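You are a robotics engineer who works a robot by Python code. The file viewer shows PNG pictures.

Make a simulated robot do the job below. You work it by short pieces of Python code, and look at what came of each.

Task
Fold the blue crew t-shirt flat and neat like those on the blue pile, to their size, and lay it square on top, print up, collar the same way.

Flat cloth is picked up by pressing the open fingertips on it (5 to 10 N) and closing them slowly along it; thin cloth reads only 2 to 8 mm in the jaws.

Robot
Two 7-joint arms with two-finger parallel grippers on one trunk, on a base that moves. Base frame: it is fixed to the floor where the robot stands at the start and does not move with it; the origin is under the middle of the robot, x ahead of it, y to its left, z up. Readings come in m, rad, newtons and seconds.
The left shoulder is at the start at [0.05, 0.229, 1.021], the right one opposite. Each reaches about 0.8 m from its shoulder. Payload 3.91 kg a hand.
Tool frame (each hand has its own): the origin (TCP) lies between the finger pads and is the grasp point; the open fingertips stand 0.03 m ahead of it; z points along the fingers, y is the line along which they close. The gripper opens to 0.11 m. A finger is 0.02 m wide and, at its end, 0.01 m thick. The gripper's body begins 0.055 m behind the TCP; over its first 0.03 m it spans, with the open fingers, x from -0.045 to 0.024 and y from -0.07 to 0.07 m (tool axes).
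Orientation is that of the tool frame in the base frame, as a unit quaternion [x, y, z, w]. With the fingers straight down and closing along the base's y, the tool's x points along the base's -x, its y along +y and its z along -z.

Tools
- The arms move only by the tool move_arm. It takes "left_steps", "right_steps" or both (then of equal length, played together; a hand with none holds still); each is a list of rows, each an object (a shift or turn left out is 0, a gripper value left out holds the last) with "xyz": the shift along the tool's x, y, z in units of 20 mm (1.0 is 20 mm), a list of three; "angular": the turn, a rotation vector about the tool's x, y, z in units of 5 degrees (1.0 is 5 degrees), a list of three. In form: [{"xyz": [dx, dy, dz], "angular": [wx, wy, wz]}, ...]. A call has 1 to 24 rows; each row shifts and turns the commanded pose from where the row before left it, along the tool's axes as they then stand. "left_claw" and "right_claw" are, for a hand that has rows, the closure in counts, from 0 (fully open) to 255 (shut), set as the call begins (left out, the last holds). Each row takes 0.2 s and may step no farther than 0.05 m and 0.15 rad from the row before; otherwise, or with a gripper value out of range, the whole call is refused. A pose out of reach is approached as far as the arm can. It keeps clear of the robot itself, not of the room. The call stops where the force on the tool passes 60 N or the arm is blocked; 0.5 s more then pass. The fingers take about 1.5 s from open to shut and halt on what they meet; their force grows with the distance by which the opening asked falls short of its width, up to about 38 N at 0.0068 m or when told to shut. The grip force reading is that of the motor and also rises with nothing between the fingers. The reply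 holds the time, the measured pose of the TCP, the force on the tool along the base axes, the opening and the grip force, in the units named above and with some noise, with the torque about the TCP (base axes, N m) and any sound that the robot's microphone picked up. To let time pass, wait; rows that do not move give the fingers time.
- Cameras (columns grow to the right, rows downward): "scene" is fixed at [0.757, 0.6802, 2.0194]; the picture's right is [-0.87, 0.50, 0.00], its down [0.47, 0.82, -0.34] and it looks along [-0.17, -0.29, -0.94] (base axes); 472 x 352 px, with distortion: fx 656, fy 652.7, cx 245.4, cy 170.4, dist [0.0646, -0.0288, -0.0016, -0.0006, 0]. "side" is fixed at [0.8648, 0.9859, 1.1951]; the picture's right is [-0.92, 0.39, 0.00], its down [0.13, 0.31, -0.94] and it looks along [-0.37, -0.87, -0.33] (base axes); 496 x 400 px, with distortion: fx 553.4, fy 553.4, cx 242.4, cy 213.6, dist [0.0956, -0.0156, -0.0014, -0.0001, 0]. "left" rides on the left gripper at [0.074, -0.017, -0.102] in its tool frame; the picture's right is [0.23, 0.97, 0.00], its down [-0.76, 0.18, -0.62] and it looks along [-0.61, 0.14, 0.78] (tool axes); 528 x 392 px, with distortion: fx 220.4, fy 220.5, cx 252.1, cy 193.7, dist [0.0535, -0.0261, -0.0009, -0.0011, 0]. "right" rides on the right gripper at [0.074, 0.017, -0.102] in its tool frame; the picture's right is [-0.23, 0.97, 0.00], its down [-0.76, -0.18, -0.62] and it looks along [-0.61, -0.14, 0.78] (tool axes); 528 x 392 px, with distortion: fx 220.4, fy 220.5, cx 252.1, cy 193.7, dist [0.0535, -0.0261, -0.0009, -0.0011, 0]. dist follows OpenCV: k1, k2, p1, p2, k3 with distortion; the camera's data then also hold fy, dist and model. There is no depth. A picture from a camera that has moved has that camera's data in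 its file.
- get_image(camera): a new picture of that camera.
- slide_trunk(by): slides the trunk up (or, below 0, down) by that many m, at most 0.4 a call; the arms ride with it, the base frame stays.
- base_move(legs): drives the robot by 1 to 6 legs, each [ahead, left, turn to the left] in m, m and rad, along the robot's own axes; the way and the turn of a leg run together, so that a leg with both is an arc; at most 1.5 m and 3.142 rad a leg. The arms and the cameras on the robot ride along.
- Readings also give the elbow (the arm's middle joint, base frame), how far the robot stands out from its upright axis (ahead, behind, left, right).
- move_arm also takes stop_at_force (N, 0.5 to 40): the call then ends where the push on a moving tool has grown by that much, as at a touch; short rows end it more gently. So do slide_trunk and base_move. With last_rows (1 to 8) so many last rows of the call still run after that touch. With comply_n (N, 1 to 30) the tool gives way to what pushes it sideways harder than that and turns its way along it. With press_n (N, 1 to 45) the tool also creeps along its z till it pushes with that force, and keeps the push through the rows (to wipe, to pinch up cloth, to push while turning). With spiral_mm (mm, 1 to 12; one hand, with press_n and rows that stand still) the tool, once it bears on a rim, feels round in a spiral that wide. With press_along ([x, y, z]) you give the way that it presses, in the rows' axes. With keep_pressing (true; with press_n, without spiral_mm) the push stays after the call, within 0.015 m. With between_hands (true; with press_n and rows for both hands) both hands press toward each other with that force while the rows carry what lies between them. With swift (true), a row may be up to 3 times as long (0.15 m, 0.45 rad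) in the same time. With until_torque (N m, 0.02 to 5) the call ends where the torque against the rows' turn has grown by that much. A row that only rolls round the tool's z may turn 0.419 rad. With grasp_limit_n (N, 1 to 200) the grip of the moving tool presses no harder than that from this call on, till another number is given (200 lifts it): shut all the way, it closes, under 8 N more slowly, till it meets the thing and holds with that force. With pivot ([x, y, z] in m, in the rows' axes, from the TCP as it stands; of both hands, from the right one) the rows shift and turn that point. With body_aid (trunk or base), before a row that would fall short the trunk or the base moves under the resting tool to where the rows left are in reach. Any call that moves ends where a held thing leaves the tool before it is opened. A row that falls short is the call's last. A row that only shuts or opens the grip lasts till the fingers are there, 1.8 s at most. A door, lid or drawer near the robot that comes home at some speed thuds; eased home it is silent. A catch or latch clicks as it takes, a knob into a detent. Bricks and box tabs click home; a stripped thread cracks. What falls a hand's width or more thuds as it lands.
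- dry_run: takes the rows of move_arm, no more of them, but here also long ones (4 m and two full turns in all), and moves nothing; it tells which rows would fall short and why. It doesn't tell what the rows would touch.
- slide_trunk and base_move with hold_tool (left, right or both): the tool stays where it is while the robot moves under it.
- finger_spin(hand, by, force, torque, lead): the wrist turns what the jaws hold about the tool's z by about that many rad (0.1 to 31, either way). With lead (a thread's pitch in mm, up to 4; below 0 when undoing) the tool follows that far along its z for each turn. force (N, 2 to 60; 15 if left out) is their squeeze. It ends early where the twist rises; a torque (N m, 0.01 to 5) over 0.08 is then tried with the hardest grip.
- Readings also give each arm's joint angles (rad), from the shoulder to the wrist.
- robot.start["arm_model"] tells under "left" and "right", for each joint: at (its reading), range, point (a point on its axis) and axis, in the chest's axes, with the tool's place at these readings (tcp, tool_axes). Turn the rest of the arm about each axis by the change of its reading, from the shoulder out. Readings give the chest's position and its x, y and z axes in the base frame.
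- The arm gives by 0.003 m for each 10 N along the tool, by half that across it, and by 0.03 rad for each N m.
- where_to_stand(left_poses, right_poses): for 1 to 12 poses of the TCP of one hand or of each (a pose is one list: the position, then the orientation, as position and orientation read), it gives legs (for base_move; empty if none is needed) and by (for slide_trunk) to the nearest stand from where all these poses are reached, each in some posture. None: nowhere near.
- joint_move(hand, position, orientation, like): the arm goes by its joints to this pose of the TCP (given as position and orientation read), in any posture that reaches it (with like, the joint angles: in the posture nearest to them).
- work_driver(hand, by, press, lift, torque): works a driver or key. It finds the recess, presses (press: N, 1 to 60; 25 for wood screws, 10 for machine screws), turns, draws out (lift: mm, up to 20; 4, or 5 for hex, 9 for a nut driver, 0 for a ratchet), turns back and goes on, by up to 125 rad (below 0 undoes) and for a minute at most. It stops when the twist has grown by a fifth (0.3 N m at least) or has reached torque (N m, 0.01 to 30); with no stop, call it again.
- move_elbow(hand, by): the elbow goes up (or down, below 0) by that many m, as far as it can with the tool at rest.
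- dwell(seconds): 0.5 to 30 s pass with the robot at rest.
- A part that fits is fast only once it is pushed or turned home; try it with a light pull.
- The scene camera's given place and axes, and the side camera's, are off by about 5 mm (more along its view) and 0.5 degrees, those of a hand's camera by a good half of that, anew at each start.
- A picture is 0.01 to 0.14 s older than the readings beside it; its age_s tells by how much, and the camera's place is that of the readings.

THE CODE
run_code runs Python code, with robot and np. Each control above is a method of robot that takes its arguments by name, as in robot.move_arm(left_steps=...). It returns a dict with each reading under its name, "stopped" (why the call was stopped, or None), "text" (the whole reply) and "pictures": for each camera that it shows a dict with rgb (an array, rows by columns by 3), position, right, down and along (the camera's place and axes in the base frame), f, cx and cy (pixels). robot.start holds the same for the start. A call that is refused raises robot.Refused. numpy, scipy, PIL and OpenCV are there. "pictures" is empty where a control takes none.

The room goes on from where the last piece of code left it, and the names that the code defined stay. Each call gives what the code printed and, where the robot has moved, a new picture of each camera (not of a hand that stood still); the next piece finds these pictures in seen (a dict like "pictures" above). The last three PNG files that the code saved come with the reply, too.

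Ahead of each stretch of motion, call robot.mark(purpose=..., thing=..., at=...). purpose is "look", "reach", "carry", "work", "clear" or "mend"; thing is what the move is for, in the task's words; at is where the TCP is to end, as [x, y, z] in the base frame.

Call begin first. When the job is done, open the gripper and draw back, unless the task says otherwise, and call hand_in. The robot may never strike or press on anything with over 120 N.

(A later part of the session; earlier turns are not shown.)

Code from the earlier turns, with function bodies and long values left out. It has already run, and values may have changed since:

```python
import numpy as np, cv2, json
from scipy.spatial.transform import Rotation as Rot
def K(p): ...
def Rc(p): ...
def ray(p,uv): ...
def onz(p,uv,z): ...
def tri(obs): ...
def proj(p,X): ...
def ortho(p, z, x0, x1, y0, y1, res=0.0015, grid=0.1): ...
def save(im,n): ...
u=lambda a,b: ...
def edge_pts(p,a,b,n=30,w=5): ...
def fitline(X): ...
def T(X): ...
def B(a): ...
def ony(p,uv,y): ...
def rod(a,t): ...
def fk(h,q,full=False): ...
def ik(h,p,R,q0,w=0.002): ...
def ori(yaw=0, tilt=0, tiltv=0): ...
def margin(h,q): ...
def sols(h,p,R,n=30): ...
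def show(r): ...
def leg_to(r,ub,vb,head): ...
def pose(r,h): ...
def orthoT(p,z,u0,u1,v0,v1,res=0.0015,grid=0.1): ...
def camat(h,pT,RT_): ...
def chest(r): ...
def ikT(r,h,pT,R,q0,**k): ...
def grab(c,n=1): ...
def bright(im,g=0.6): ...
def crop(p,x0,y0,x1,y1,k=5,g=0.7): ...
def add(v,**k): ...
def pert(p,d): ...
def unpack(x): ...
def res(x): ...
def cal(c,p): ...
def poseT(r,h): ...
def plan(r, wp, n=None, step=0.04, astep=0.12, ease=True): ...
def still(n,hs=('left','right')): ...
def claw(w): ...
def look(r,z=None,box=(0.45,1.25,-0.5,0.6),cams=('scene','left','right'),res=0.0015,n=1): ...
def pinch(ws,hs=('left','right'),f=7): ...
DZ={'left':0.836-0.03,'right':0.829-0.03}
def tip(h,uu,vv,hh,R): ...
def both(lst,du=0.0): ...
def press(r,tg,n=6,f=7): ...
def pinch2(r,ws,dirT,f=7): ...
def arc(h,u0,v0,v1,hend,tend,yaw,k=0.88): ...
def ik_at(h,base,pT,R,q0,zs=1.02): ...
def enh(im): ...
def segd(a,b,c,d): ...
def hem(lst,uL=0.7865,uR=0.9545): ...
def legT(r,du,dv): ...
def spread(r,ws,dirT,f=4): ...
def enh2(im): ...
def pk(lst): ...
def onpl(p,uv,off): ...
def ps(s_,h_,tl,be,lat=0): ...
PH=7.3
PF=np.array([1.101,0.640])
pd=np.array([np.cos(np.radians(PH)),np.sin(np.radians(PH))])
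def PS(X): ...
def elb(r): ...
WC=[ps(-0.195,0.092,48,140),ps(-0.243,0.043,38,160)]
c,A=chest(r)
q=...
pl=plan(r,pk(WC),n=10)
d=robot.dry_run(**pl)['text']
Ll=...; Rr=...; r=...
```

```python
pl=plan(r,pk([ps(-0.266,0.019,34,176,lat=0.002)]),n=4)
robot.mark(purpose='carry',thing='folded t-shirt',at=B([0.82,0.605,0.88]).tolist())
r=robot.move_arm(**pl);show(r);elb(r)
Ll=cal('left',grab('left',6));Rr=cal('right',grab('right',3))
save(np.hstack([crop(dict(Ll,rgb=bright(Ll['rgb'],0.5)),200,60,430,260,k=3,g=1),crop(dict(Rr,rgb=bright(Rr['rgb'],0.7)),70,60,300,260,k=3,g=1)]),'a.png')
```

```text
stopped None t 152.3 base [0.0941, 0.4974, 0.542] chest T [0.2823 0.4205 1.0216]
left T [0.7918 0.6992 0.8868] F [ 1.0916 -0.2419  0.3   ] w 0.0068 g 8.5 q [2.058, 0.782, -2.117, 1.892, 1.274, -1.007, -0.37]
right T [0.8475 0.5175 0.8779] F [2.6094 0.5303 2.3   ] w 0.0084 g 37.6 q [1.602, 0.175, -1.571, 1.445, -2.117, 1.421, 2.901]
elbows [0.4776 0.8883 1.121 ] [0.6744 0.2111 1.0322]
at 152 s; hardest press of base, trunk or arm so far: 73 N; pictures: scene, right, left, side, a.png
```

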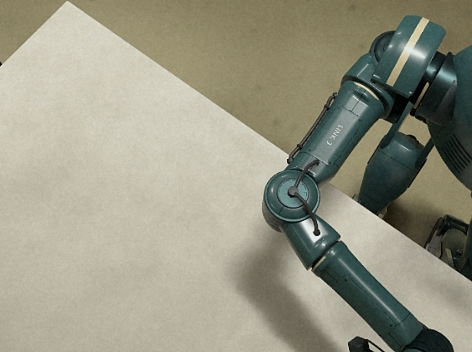

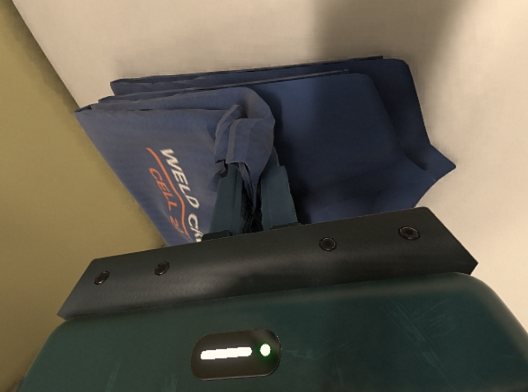

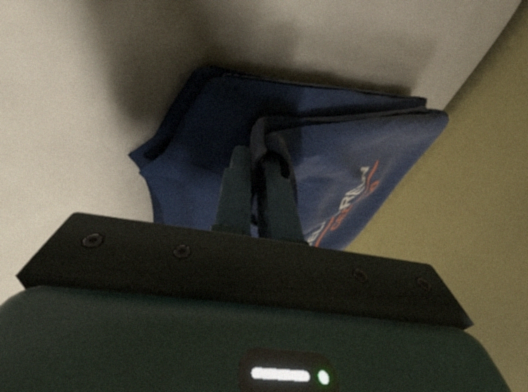

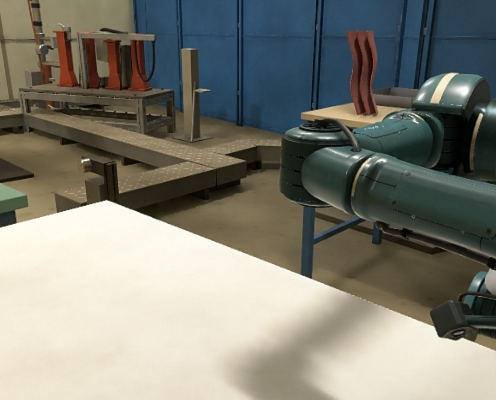

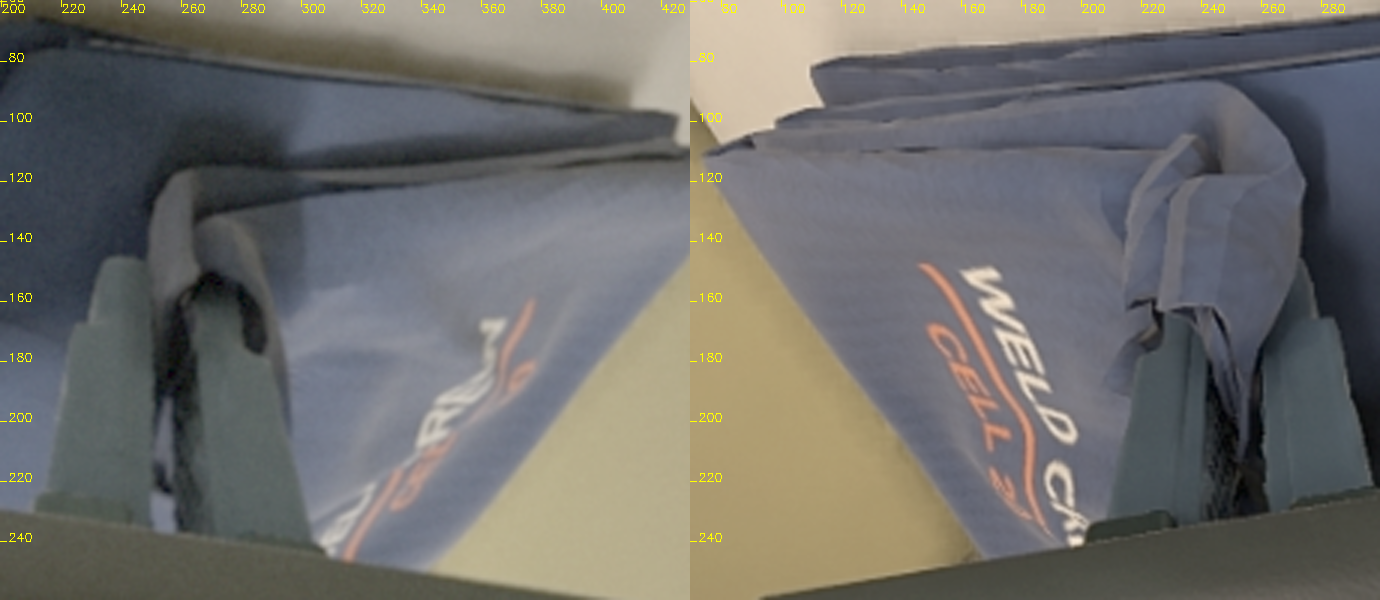

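```python
robot.mark(purpose='clear',thing='folded t-shirt',at=B([0.84,0.605,1.02]).tolist())
WD=[ps(-0.276,0.028,28,180,0.002),ps(-0.305,0.036,16,180,0.002),ps(-0.315,0.075,8,180,0.002),ps(-0.27,0.16,4,180,0.002)]
q=r['left_joint angles'];c,A=chest(r)
for p_,R_ in pk(WD)['left']:
    q,e,a=ikT(r,'left',p_,R_,q);pts=[T(c+A@x) for x in fk('left',q,True)[2]];print(pts[3].round(3))
pl=plan(r,pk(WD),n=11)
for k in pl: pl[k]=[{'xyz':[0,0,-0.1]}]+[{'xyz':[0,0,0]}]+pl[k]
d=robot.dry_run(**pl)['text'];print(d)
if d.startswith('every'):
    r=robot.move_arm(**pl,left_claw=claw(0.034),right_claw=claw(0.034),grasp_limit_n=200);show(r);elb(r)
    Ll=cal('left',grab('left',8));Rr=cal('right',grab('right',4))
    save(np.hstack([crop(dict(Ll,rgb=bright(Ll['rgb'],0.5)),130,0,480,250,k=2,g=1),crop(dict(Rr,rgb=bright(Rr['rgb'],0.7)),50,0,400,250,k=2,g=1)]),'a.png')
    save(np.hstack([bright(orthoT(p,0.855,0.68,1.18,0.40,0.85,res=0.0007,grid=0.05),0.55) for p in(Ll,Rr)]),'c.png')
```

```text
[0.479 0.885 1.126]
[0.483 0.88  1.131]
[0.488 0.869 1.144]
[0.519 0.819 1.167]
every row is in reach
stopped None t 155.6 base [0.0941, 0.4974, 0.542] chest T [0.2823 0.4206 1.0222]
left T [0.8006 0.6983 1.0319] F [0.2084 0.2378 0.    ] w 0.0338 g 0.0 q [2.161, 0.496, -1.946, 1.185, 2.028, -1.642, -0.967]
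right T [0.8578 0.5185 1.0254] F [ 0.2619  0.1069 -0.4   ] w 0.0342 g 0.0 q [1.887, -0.25, -1.363, 0.344, -1.625, 1.854, 2.194]
elbows [0.5163 0.8176 1.1731] [0.6278 0.3349 1.118 ]
at 156 s; hardest press of base, trunk or arm so far: 73 N; pictures: scene, right, left, side, a.png, c.png
```

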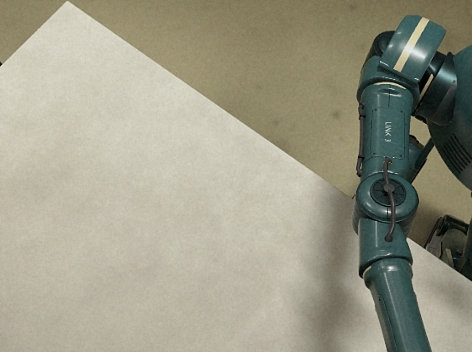

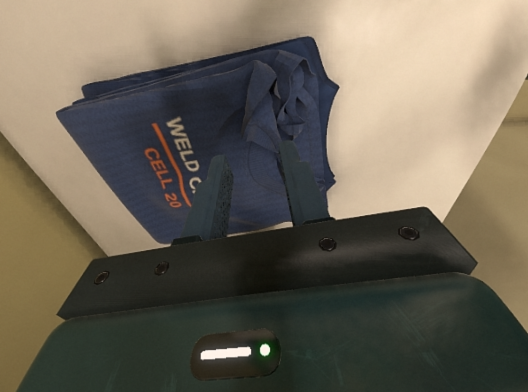

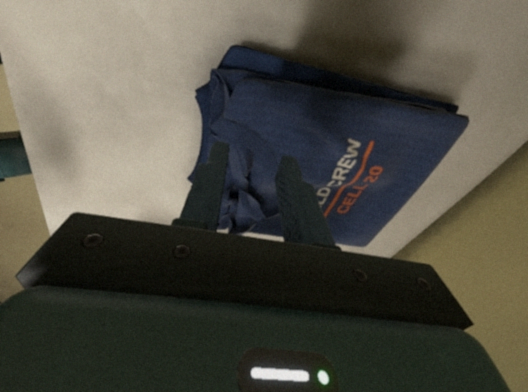

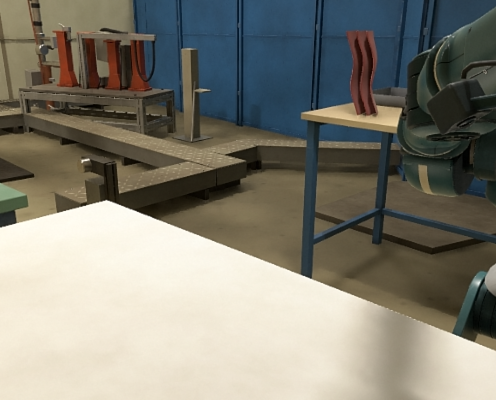

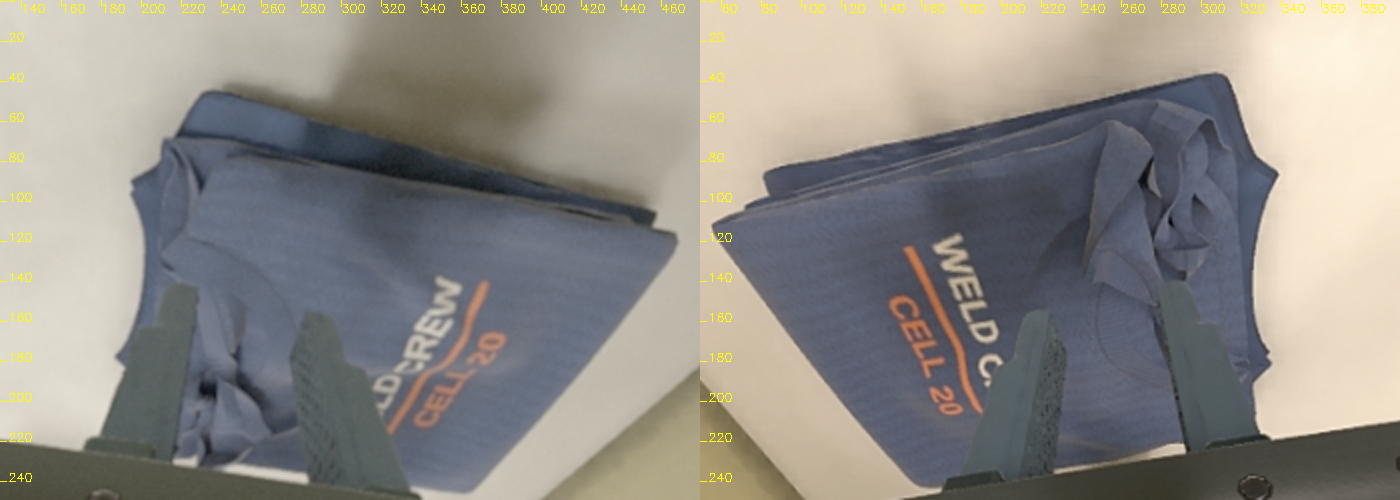

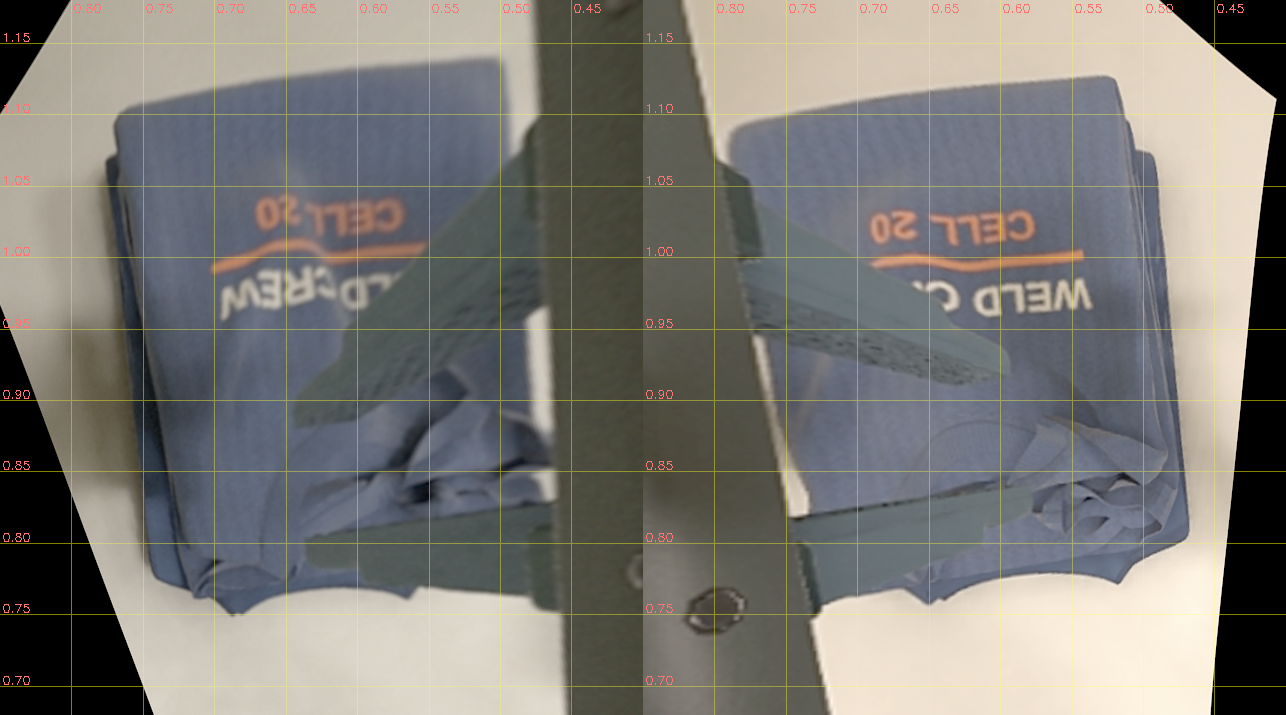

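```python
def enh3(im,top): return np.clip((im.astype(float)/top)**0.9*255,0,255).astype(np.uint8)
save(np.hstack([crop(dict(Ll,rgb=enh3(Ll['rgb'],95)),180,40,300,240,k=5,g=1),crop(dict(Rr,rgb=enh3(Rr['rgb'],130)),215,25,345,225,k=5,g=1)]),'a.png')
for n,o in[('farL',[(Ll,(468,118)),(Rr,(157,241))]),('farR',[(Ll,(365,245)),(Rr,(56,113))]),('C',[(Ll,(340,210)),(Rr,(150,151))]),('0',[(Ll,(374,169)),(Rr,(176,204))])]:
    X_,e=tri(o);print(n,PS(T(X_)),np.round(e,4))
```

```text
farL [-0.0028  0.1306  0.8663] [0.0007 0.0007]
farR [-0.0025 -0.1225  0.8692] [0.0027 0.0027]
C [-0.0882 -0.0503  0.8612] [0.0006 0.0006]
0 [-0.0868  0.0419  0.8717] [0.0012 0.0012]
at 156 s; hardest press of base, trunk or arm so far: 73 N; pictures: a.png
```

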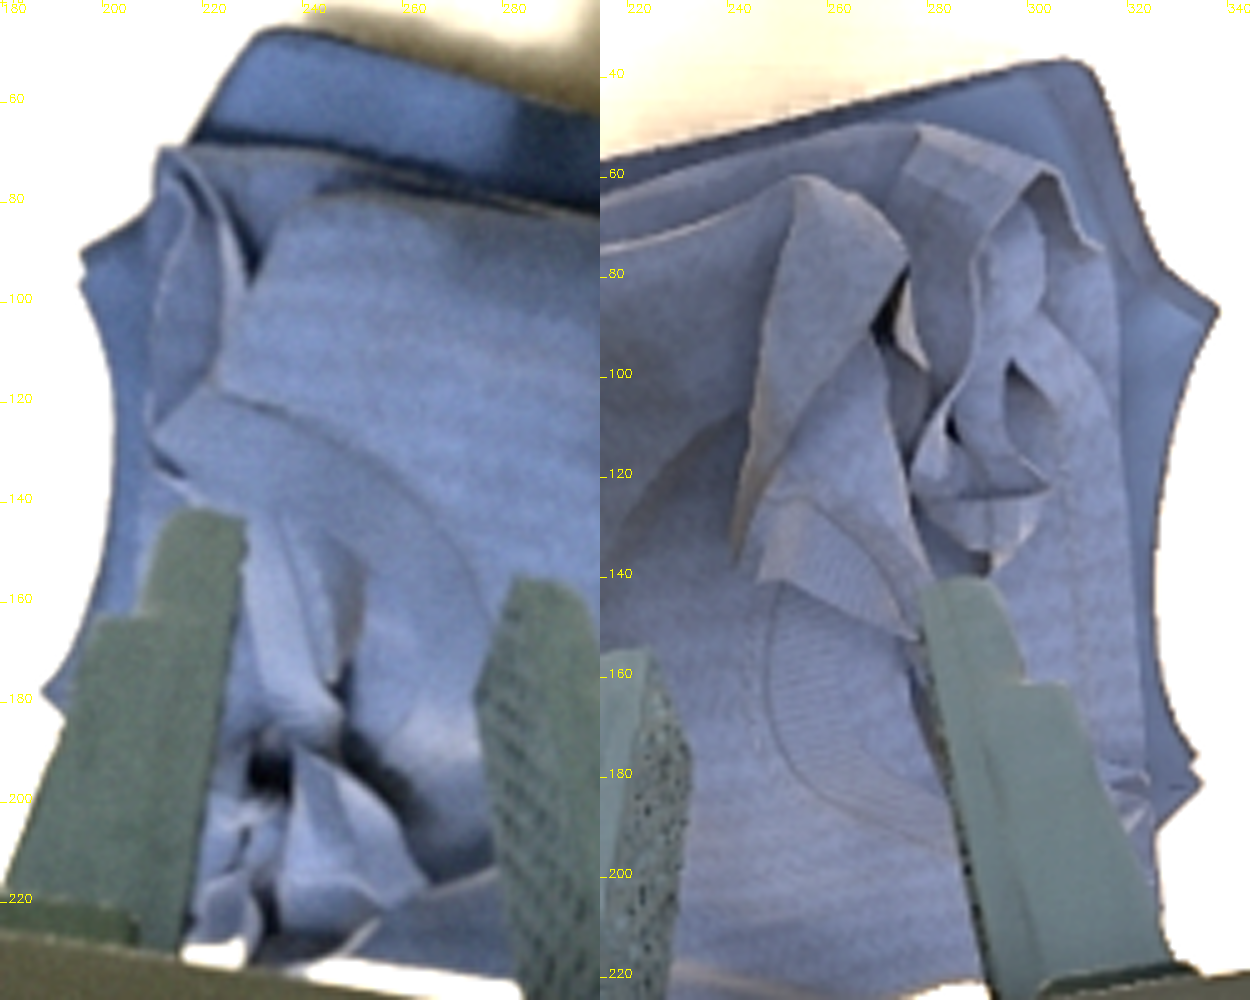

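```python
for n,o in[('cufftip',[(Ll,(238,189)),(Rr,(241,138))]),('cufftip2',[(Ll,(264,217)),(Rr,(241,138))]),('cuffout',[(Ll,(264,217)),(Rr,(253,60))]),('collartipR',[(Ll,(248,184)),(Rr,(246,140))]),('collartipL',[(Ll,(209,127)),(Rr,(318,188))])]:
    X_,e=tri(o);print(n,PS(T(X_)),np.round(e,4))
for z in(0.855,0.87,0.885):
    print(z,'R',[PS(T(onz(Rr,q,z)))[:2].round(3).tolist() for q in[(241,138),(246,140),(253,60),(247,95),(276,75),(305,59),(315,73),(322,170),(290,138)]])
    print(z,'L',[PS(T(onz(Ll,q,z)))[:2].round(3).tolist() for q in[(209,127),(223,117),(238,82),(212,69),(228,95),(208,90)]])
print('pile collar tips',PS(T(onz(Ll,(195,96),0.825))),PS(T(onz(Rr,(333,88),0.825))))
def orthoP(p,z,s0,s1,l0,l1,res=0.0005,grid=0.02):
    q=dict(p);Rm=np.array([[pd[0],pd[1],0],[-pd[1],pd[0],0],[0,0,1]])
    for k in('right','down','along'): q[k]=Rm@T(np.array(p[k]))
    q['position']=PS(T(np.array(p['position'])))
    return ortho(q,z,s0,s1,l0,l1,res,grid)
save(np.hstack([orthoP(dict(Ll,rgb=enh3(Ll['rgb'],95)),0.855,-0.38,-0.14,0,0.16,0.0003),orthoP(dict(Rr,rgb=enh3(Rr['rgb'],130)),0.868,-0.38,-0.14,-0.16,0,0.0003)]),'a.png')
```

```text
cufftip [-0.2441 -0.0436  0.8556] [0.0251 0.0251]
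cufftip2 [-0.2263 -0.0583  0.8917] [0.0001 0.0001]
cuffout [-0.2288 -0.1164  0.834 ] [0.0241 0.0241]
collartipR [-0.2381 -0.0355  0.8457] [0.0154 0.0154]
collartipL [-0.3186  0.0559  0.8623] [0.0048 0.0048]
0.855 R [[-0.218, -0.042], [-0.224, -0.038], [-0.254, -0.126], [-0.239, -0.093], [-0.276, -0.106], [-0.308, -0.114], [-0.318, -0.099], [-0.322, 0.03], [-0.282, -0.029]]
0.855 L [[-0.324, 0.052], [-0.308, 0.068], [-0.297, 0.11], [-0.327, 0.117], [-0.306, 0.095], [-0.329, 0.095]]
0.87 R [[-0.222, -0.049], [-0.227, -0.045], [-0.255, -0.128], [-0.242, -0.097], [-0.276, -0.11], [-0.306, -0.117], [-0.316, -0.102], [-0.319, 0.019], [-0.282, -0.037]]
0.87 L [[-0.323, 0.059], [-0.308, 0.074], [-0.298, 0.114], [-0.326, 0.12], [-0.306, 0.099], [-0.328, 0.099]]
0.885 R [[-0.225, -0.055], [-0.23, -0.052], [-0.257, -0.13], [-0.244, -0.101], [-0.276, -0.113], [-0.305, -0.12], [-0.313, -0.106], [-0.317, 0.009], [-0.282, -0.044]]
0.885 L [[-0.323, 0.065], [-0.309, 0.079], [-0.299, 0.117], [-0.326, 0.123], [-0.307, 0.103], [-0.328, 0.103]]
pile collar tips [-0.3458  0.0766  0.825 ] [-0.3426 -0.0703  0.825 ]
at 156 s; hardest press of base, trunk or arm so far: 73 N; pictures: a.png
```

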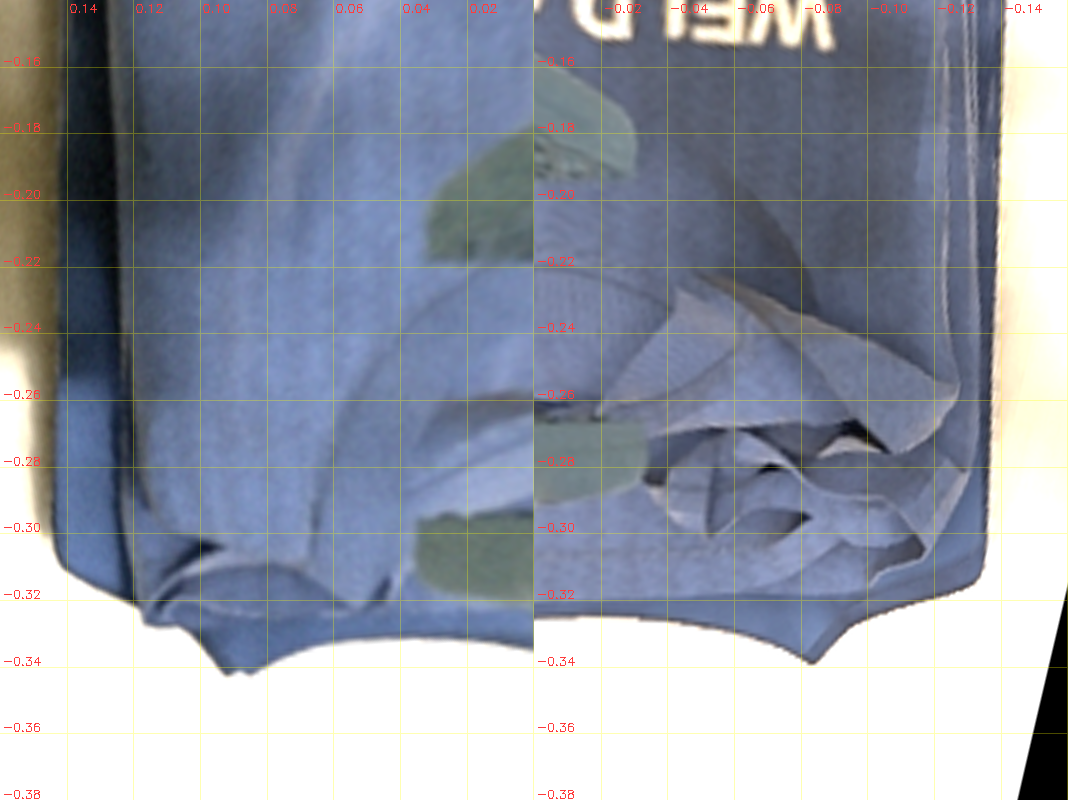

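```python
def pt(h,s_,l_,hh,tl=0,yaw=0):
    p=PF+pd*s_+np.array([-pd[1],pd[0]])*l_
    return tip(h,p[0],p[1],hh,Rot.from_euler('z',PH-90+yaw,degrees=True).as_matrix()@ori(0 if h=='left' else -180,0,tl))
def worst(r,poses):
    q=r['left_joint angles'];c,A=chest(r);o=[]
    for p_,R_ in poses:
        q,e,a=ikT(r,'left',p_,R_,q);pts=[T(c+A@x) for x in fk('left',q,True)[2]];S_,E_,W_=pts[1],pts[3],pts[5]
        ax=(W_-S_)/np.linalg.norm(W_-S_);ce=S_+ax*((E_-S_)@ax);o.append(ce[1]+np.linalg.norm(E_-ce)*np.sqrt(1-ax[1]**2))
    return round(max(o),3)
robot.mark(purpose='work',thing='collar of the folded t-shirt',at=B([0.908,0.533,0.88]).tolist())
r=robot.base_move(legs=[legT(r,0.055,0.012)]);elb(r)
wp={'left':[pt('left',-0.24,0.092,0.12),pt('left',-0.243,0.092,0.056)],'right':[pt('right',-0.198,-0.082,0.12),pt('right',-0.202,-0.082,0.058)]}
print('worst elbow v',worst(r,wp['left']+[pt('left',-0.31,0.092,0.04)]))
pl=plan(r,wp,n=8);d=robot.dry_run(**pl)['text'];print(d)
if d.startswith('every'):
    r=robot.move_arm(**pl,left_claw=250,right_claw=250)
    r=robot.move_arm(**still(12),press_n=3);show(r);elb(r)
```

```text
elbows [0.5702 0.83   1.173 ] [0.6816 0.3469 1.1179]
worst elbow v 0.896
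every row is in reach
stopped None t 161.5 base [0.1421, 0.5289, 0.537] chest T [0.3368 0.4322 1.022 ]
left T [0.8484 0.7003 0.8838] F [0.5091 0.4369 2.3   ] w 0.0015 g 0.2 q [1.953, 0.543, -2.026, 1.368, 1.943, -1.403, -0.866]
right T [0.9108 0.5331 0.8751] F [0.3928 0.1603 2.    ] w 0.0027 g 0.1 q [1.6, -0.101, -1.433, 0.686, -1.663, 1.677, 2.368]
elbows [0.5889 0.8458 1.1159] [0.7148 0.3068 1.034 ]
at 162 s; hardest press of base, trunk or arm so far: 73 N; pictures: scene, right, left, side
```

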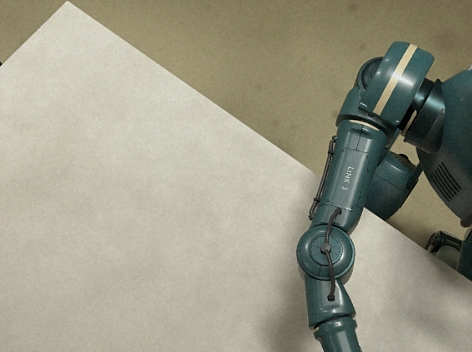

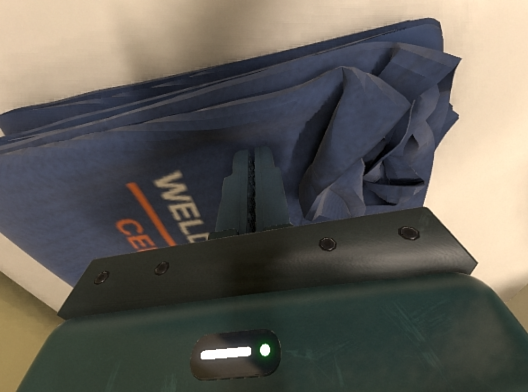

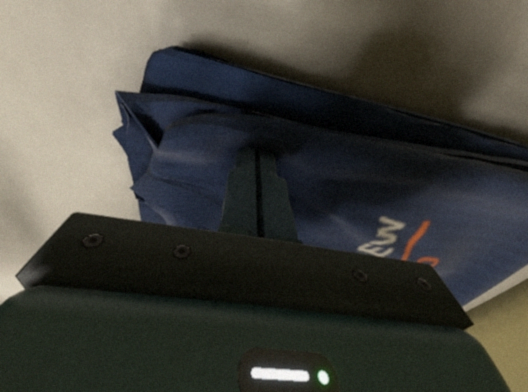

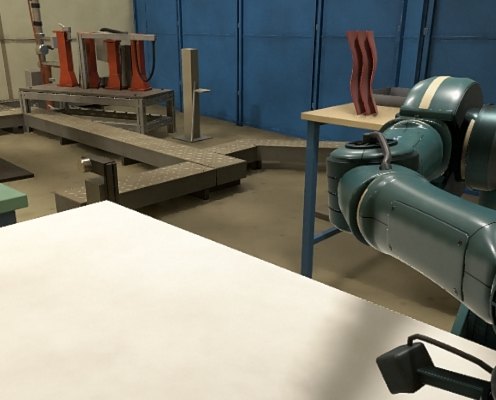

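```python
def spreadP(r,plans,f=2.5):
    # plans: hand -> list of (opening, tilt); the far finger stays
    hs=list(plans);st={}
    for h in hs:
        p,R=poseT(r,h);t=PS(p+0.03*R[:,2]);st[h]=(t[0]+r[h+'_grip_width']/2,t[1])
    for i in range(len(plans[hs[0]])):
        wp={};cl={}
        for h in hs:
            w,tl=plans[h][i];p,R=poseT(r,h);t=p+0.03*R[:,2];sn=np.sin(np.radians(tl))
            t0=(R[:,2][:2]@pd);hh=t[2]-DZ[h]-(w/2*sn-r[h+'_grip_width']/2*t0)
            wp[h]=[pt(h,st[h][0]-w/2,st[h][1],hh,tl)];cl[h+'_claw']=claw(w)
        r=robot.move_arm(**plan(r,wp,n=2),**cl,press_n=f)
        print(r['stopped'],r['clock'],[(r[h+'_grip_width'],T(np.array(r[h+'_ft_force'])).round(1),PS(poseT(r,h)[0])) for h in hs])
    return r
robot.mark(purpose='work',thing='collar of the folded t-shirt',at=B([0.855,0.526,0.872]).tolist())
r=spreadP(r,{'left':[(0.022,1),(0.042,3),(0.062,4),(0.08,5)],'right':[(0.028,1),(0.054,2),(0.08,3),(0.106,4)]});elb(r)
```

```text
None 162.5 [(0.0224, array([1.8, 0.3, 2.3]), array([-0.2535,  0.0919,  0.8839])), (0.0274, array([2.6, 0.7, 3.1]), array([-0.2141, -0.0823,  0.875 ]))]
None 163.4 [(0.0414, array([2.2, 0.4, 3.2]), array([-0.2645,  0.0916,  0.8837])), (0.0532, array([2.6, 0.8, 4.7]), array([-0.2279, -0.0816,  0.8757]))]
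None 164.6 [(0.0619, array([-0.1,  0.9,  4. ]), array([-0.276 ,  0.092 ,  0.8827])), (0.0798, array([3.4, 0.4, 5.6]), array([-0.2434, -0.0824,  0.8769]))]
None 165.3 [(0.0798, array([0.8, 0.5, 3.8]), array([-0.2851,  0.0919,  0.8829])), (0.1053, array([3.8, 1.1, 7.2]), array([-0.2553, -0.082 ,  0.878 ]))]
elbows [0.5586 0.877  1.1229] [0.7274 0.2518 1.028 ]
at 165 s; hardest press of base, trunk or arm so far: 73 N; pictures: scene, right, left, side
```

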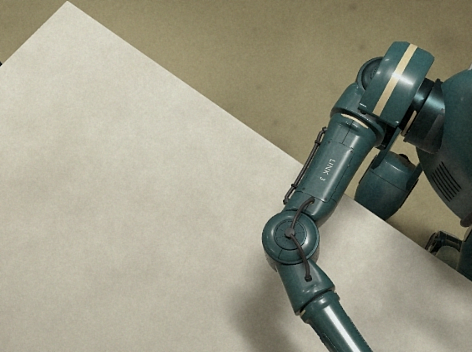

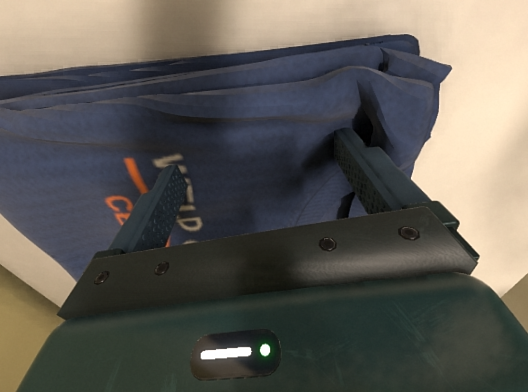

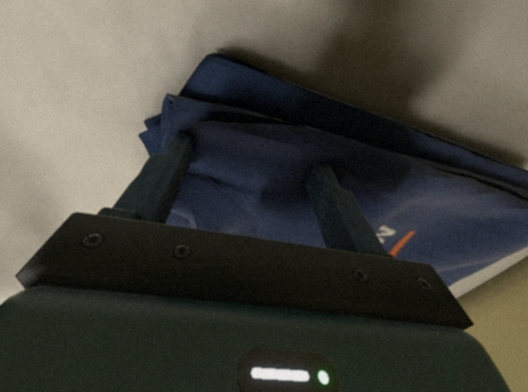

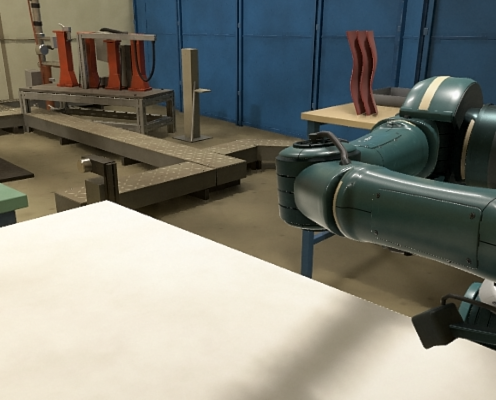

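```python
robot.mark(purpose='clear',thing='folded t-shirt',at=B([0.85,0.526,1.02]).tolist())
wp={'left':[pt('left',-0.285,0.092,0.085,5),pt('left',-0.25,0.092,0.19,5)],'right':[pt('right',-0.254,-0.082,0.085,4),pt('right',-0.25,-0.085,0.19,5)]}
pl=plan(r,wp,n=6);d=robot.dry_run(**pl)['text'];print(d)
def top(z=0.858):
    global Ll,Rr
    Ll=cal('left',grab('left',8));Rr=cal('right',grab('right',4))
    save(np.hstack([crop(dict(Ll,rgb=bright(Ll['rgb'],0.5)),130,0,480,250,k=2,g=1),crop(dict(Rr,rgb=bright(Rr['rgb'],0.7)),50,0,400,250,k=2,g=1)]),'a.png')
    save(np.hstack([orthoP(dict(Ll,rgb=bright(Ll['rgb'],0.5)),z,-0.42,0.06,-0.2,0.2,0.0006,0.05),orthoP(dict(Rr,rgb=bright(Rr['rgb'],0.65)),z,-0.42,0.06,-0.2,0.2,0.0006,0.05)]),'c.png')
if d.startswith('every'):
    r=robot.move_arm(**pl);show(r);elb(r);top()
```

```text
every row is in reach
stopped None t 167.6 base [0.1421, 0.5289, 0.537] chest T [0.337  0.4323 1.0219]
left T [0.8387 0.6999 1.0235] F [ 0.2472  0.33   -0.1   ] w 0.0802 g 0.1 q [2.173, 0.55, -1.927, 1.325, 2.007, -1.604, -0.876]
right T [0.8594 0.524  1.0148] F [ 0.3153 -0.0241 -0.1   ] w 0.1056 g 0.0 q [1.88, 0.028, -1.445, 0.998, -1.456, 1.799, 2.583]
elbows [0.5608 0.8437 1.1711] [0.7095 0.2658 1.1188]
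at 168 s; hardest press of base, trunk or arm so far: 73 N; pictures: scene, right, left, side, a.png, c.png
```

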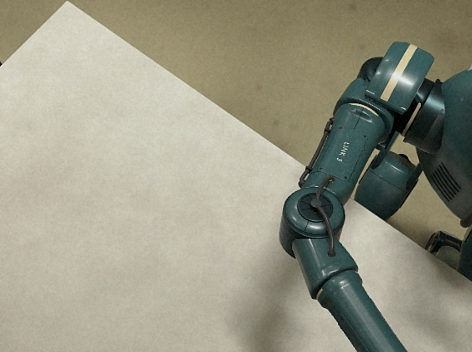

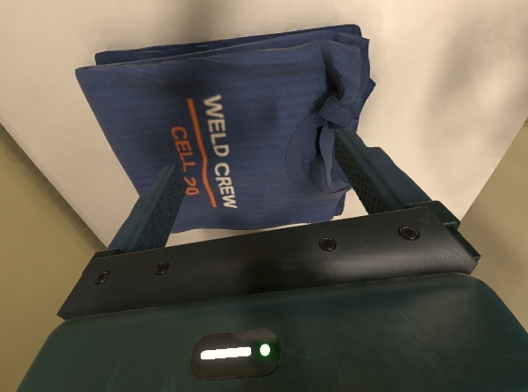

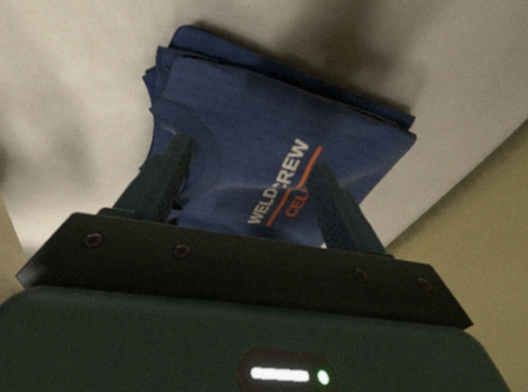

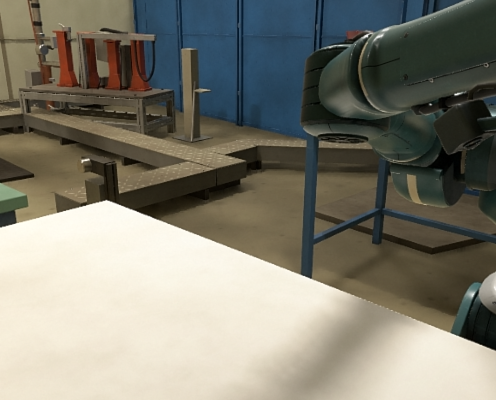

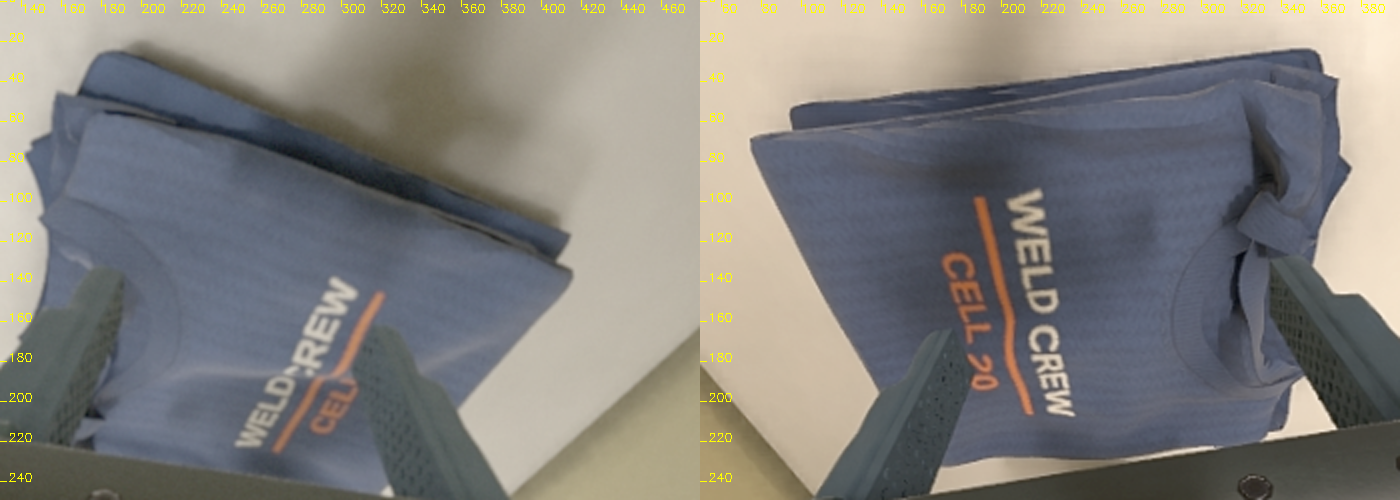

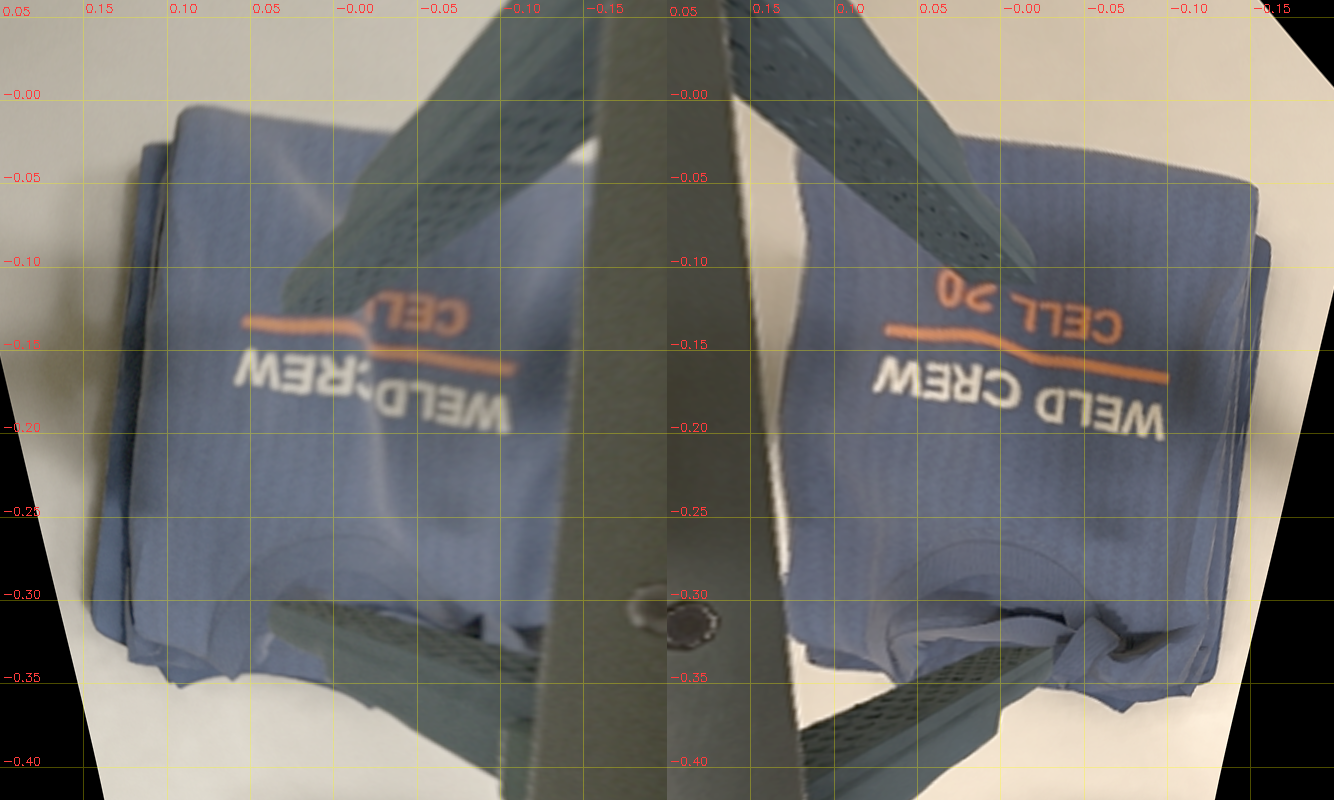

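```python
save(np.hstack([crop(dict(Ll,rgb=enh3(Ll['rgb'],95)),130,30,240,240,k=5,g=1),crop(dict(Rr,rgb=enh3(Rr['rgb'],130)),260,15,390,225,k=5,g=1)]),'a.png')
for n,o in[('farL',[(Ll,(415,136)),(Rr,(169,233))]),('farR',[(Ll,(325,246)),(Rr,(75,69))]),('barL',[(Ll,(320.5,146.5)),(Rr,(214,206.5))]),('barR',[(Ll,(267,225)),(Rr,(189,98.5))]),('collarL',[(Ll,(149,108)),(Rr,(349,187))])]:
    X_,e=tri(o);print(n,PS(T(X_)),np.round(e,4))
print('pile L far',PS(T(onz(Ll,(414,118),0.833))),'L near',PS(T(onz(Ll,(181,26),0.828))),'tipL',PS(T(onz(Ll,(143,76),0.825))),'lower R far',PS(T(onz(Rr,(95,53),0.815))),'R near',PS(T(onz(Rr,(358,25),0.812))),'tipR',PS(T(onz(Rr,(375,84),0.825))))
```

```text
farL [-0.0425  0.0996  0.8831] [0.0056 0.0056]
farR [-0.0341 -0.1534  0.8506] [0.0098 0.0098]
barL [-0.1408  0.0594  0.8696] [0.002 0.002]
barR [-0.1669 -0.1013  0.8628] [0.0019 0.0019]
collarL [-0.348   0.0616  0.8575] [0.0001 0.0001]
pile L far [-0.0039  0.1078  0.833 ] L near [-0.3201  0.1407  0.828 ] tipL [-0.3609  0.0843  0.825 ] lower R far [-0.055 -0.163  0.815] R near [-0.3593 -0.1215  0.812 ] tipR [-0.3783 -0.0621  0.825 ]
at 168 s; hardest press of base, trunk or arm so far: 73 N; pictures: a.png
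```

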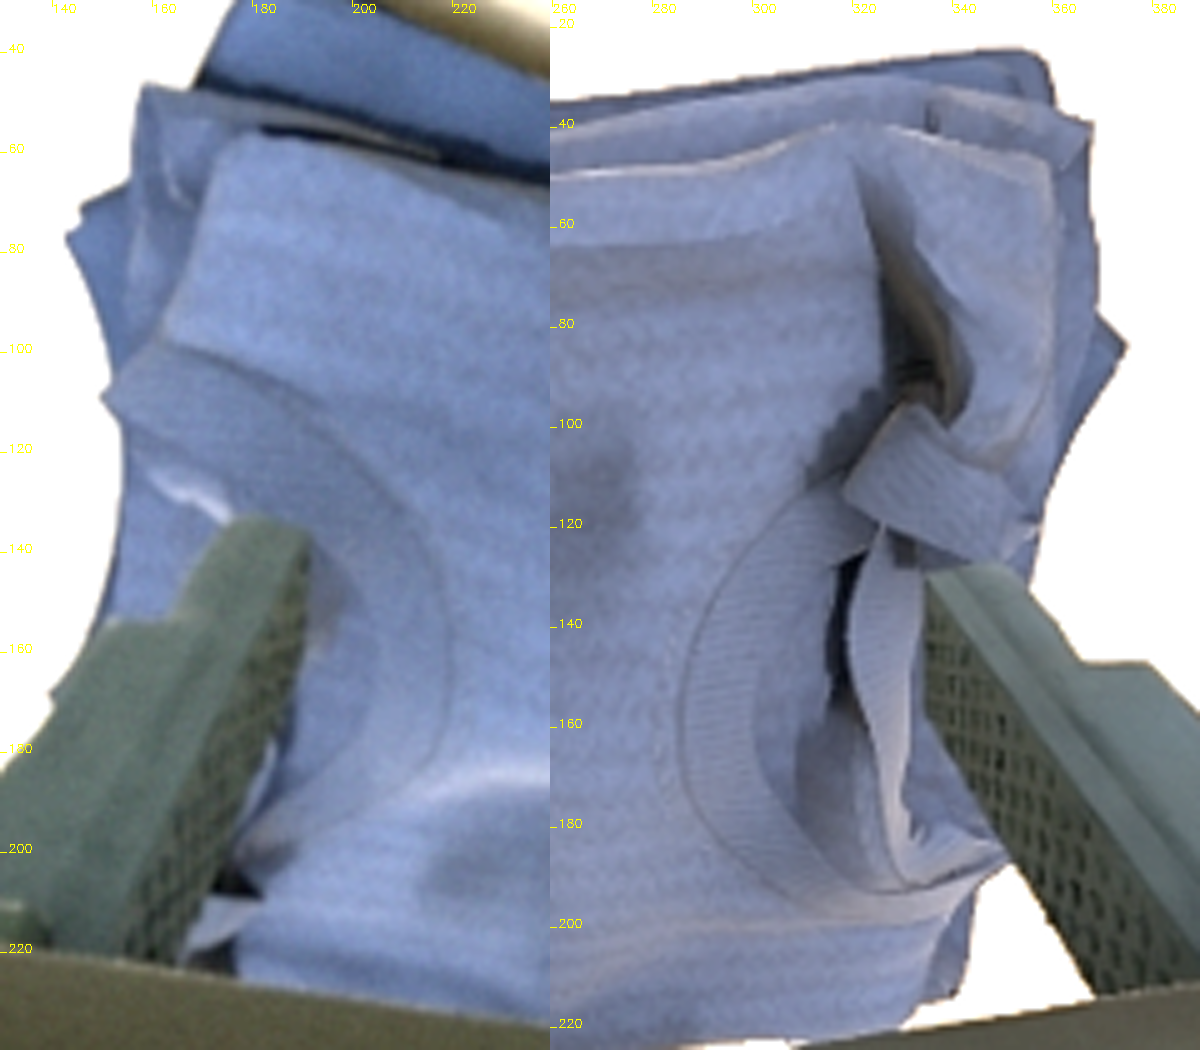

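```python
robot.mark(purpose='work',thing='collar of the folded t-shirt',at=B([0.83,0.545,0.875]).tolist())
YW=13
wp={'left':[pt('left',-0.21,0.07,0.11,2),pt('left',-0.205,0.068,0.056,0)],'right':[pt('right',-0.275,-0.060,0.11,0,YW),pt('right',-0.281,-0.060,0.052,-3,YW)]}
print(worst(r,wp['left']))
pl=plan(r,wp,n=7);d=robot.dry_run(**pl)['text'];print(d)
if d.startswith('every'):
    r=robot.move_arm(**pl,right_claw=250)
    r=robot.move_arm(**still(9),press_n=4);show(r);elb(r)
    print([PS(poseT(r,h)[0]) for h in('left','right')])
```

```text
0.822
every row is in reach
stopped None t 171.6 base [0.1421, 0.5289, 0.537] chest T [0.3366 0.4321 1.022 ]
left T [0.8882 0.682  0.8864] F [0.1644 0.9072 3.1   ] w 0.0802 g 0.0 q [1.887, 0.398, -1.984, 1.126, 1.953, -1.449, -0.937]
right T [0.8312 0.5456 0.875 ] F [ 0.4222 -0.2859  3.6   ] w 0.0027 g 0.0 q [1.641, 0.012, -1.534, 1.107, -1.491, 1.667, 2.457]
elbows [0.6176 0.8078 1.105 ] [0.7231 0.2731 1.0439]
[array([-0.2058,  0.0687,  0.8864]), array([-0.2796, -0.0593,  0.875 ])]
at 172 s; hardest press of base, trunk or arm so far: 73 N; pictures: scene, right, left, side
```

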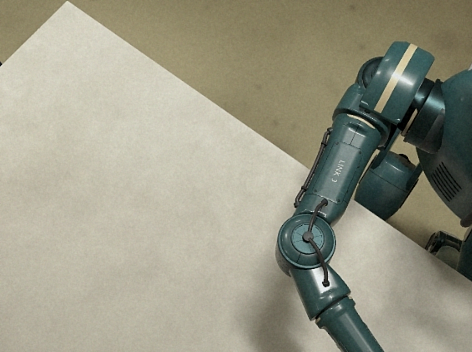

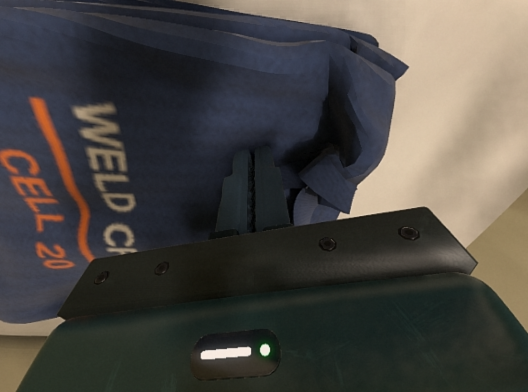

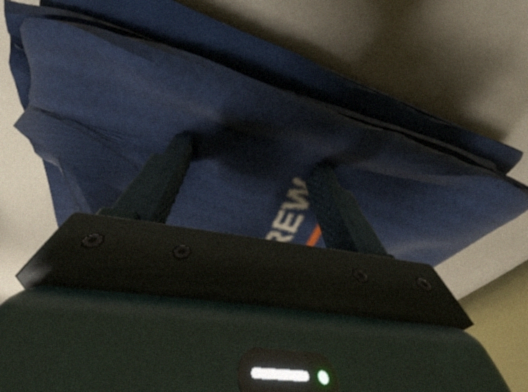

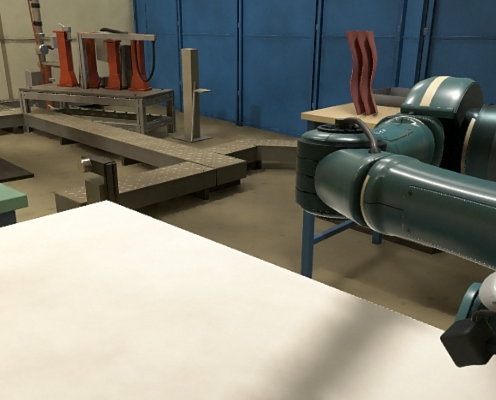

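```python
yv=poseT(r,'right')[1][:,1];print(yv)
r=spread(r,[0.025,0.048,0.072],{'right':yv},f=3.5);show(r)
Rr=cal('right',grab('right',3));save(crop(dict(Rr,rgb=enh3(Rr['rgb'],120)),150,20,420,240,k=4,g=1),'a.png')
```

```text
[-0.9363 -0.3478  0.0475]
0.025 None 172.5 [(0.0255, array([3.1, 0.6, 4.2]), array([0.8213, 0.5419, 0.8757]))]
0.048 None 173.3 [(0.0471, array([2.9, 0.9, 4.1]), array([0.8109, 0.5374, 0.8764]))]
0.072 None 174.0 [(0.0726, array([1.3, 0.8, 2.6]), array([0.7996, 0.5333, 0.8771]))]
stopped None t 174.0 base [0.142, 0.5289, 0.537] chest T [0.3367 0.4322 1.022 ]
left T [0.8883 0.6821 0.8864] F [0.0335 0.8537 3.3   ] w 0.0802 g 0.1 q [1.887, 0.398, -1.984, 1.127, 1.953, -1.449, -0.937]
right T [0.7996 0.5333 0.8771] F [1.3334 0.8497 2.6   ] w 0.0726 g 0.2 q [1.642, 0.098, -1.524, 1.318, -1.478, 1.66, 2.587]
at 174 s; hardest press of base, trunk or arm so far: 73 N; pictures: scene, right, side, a.png
```

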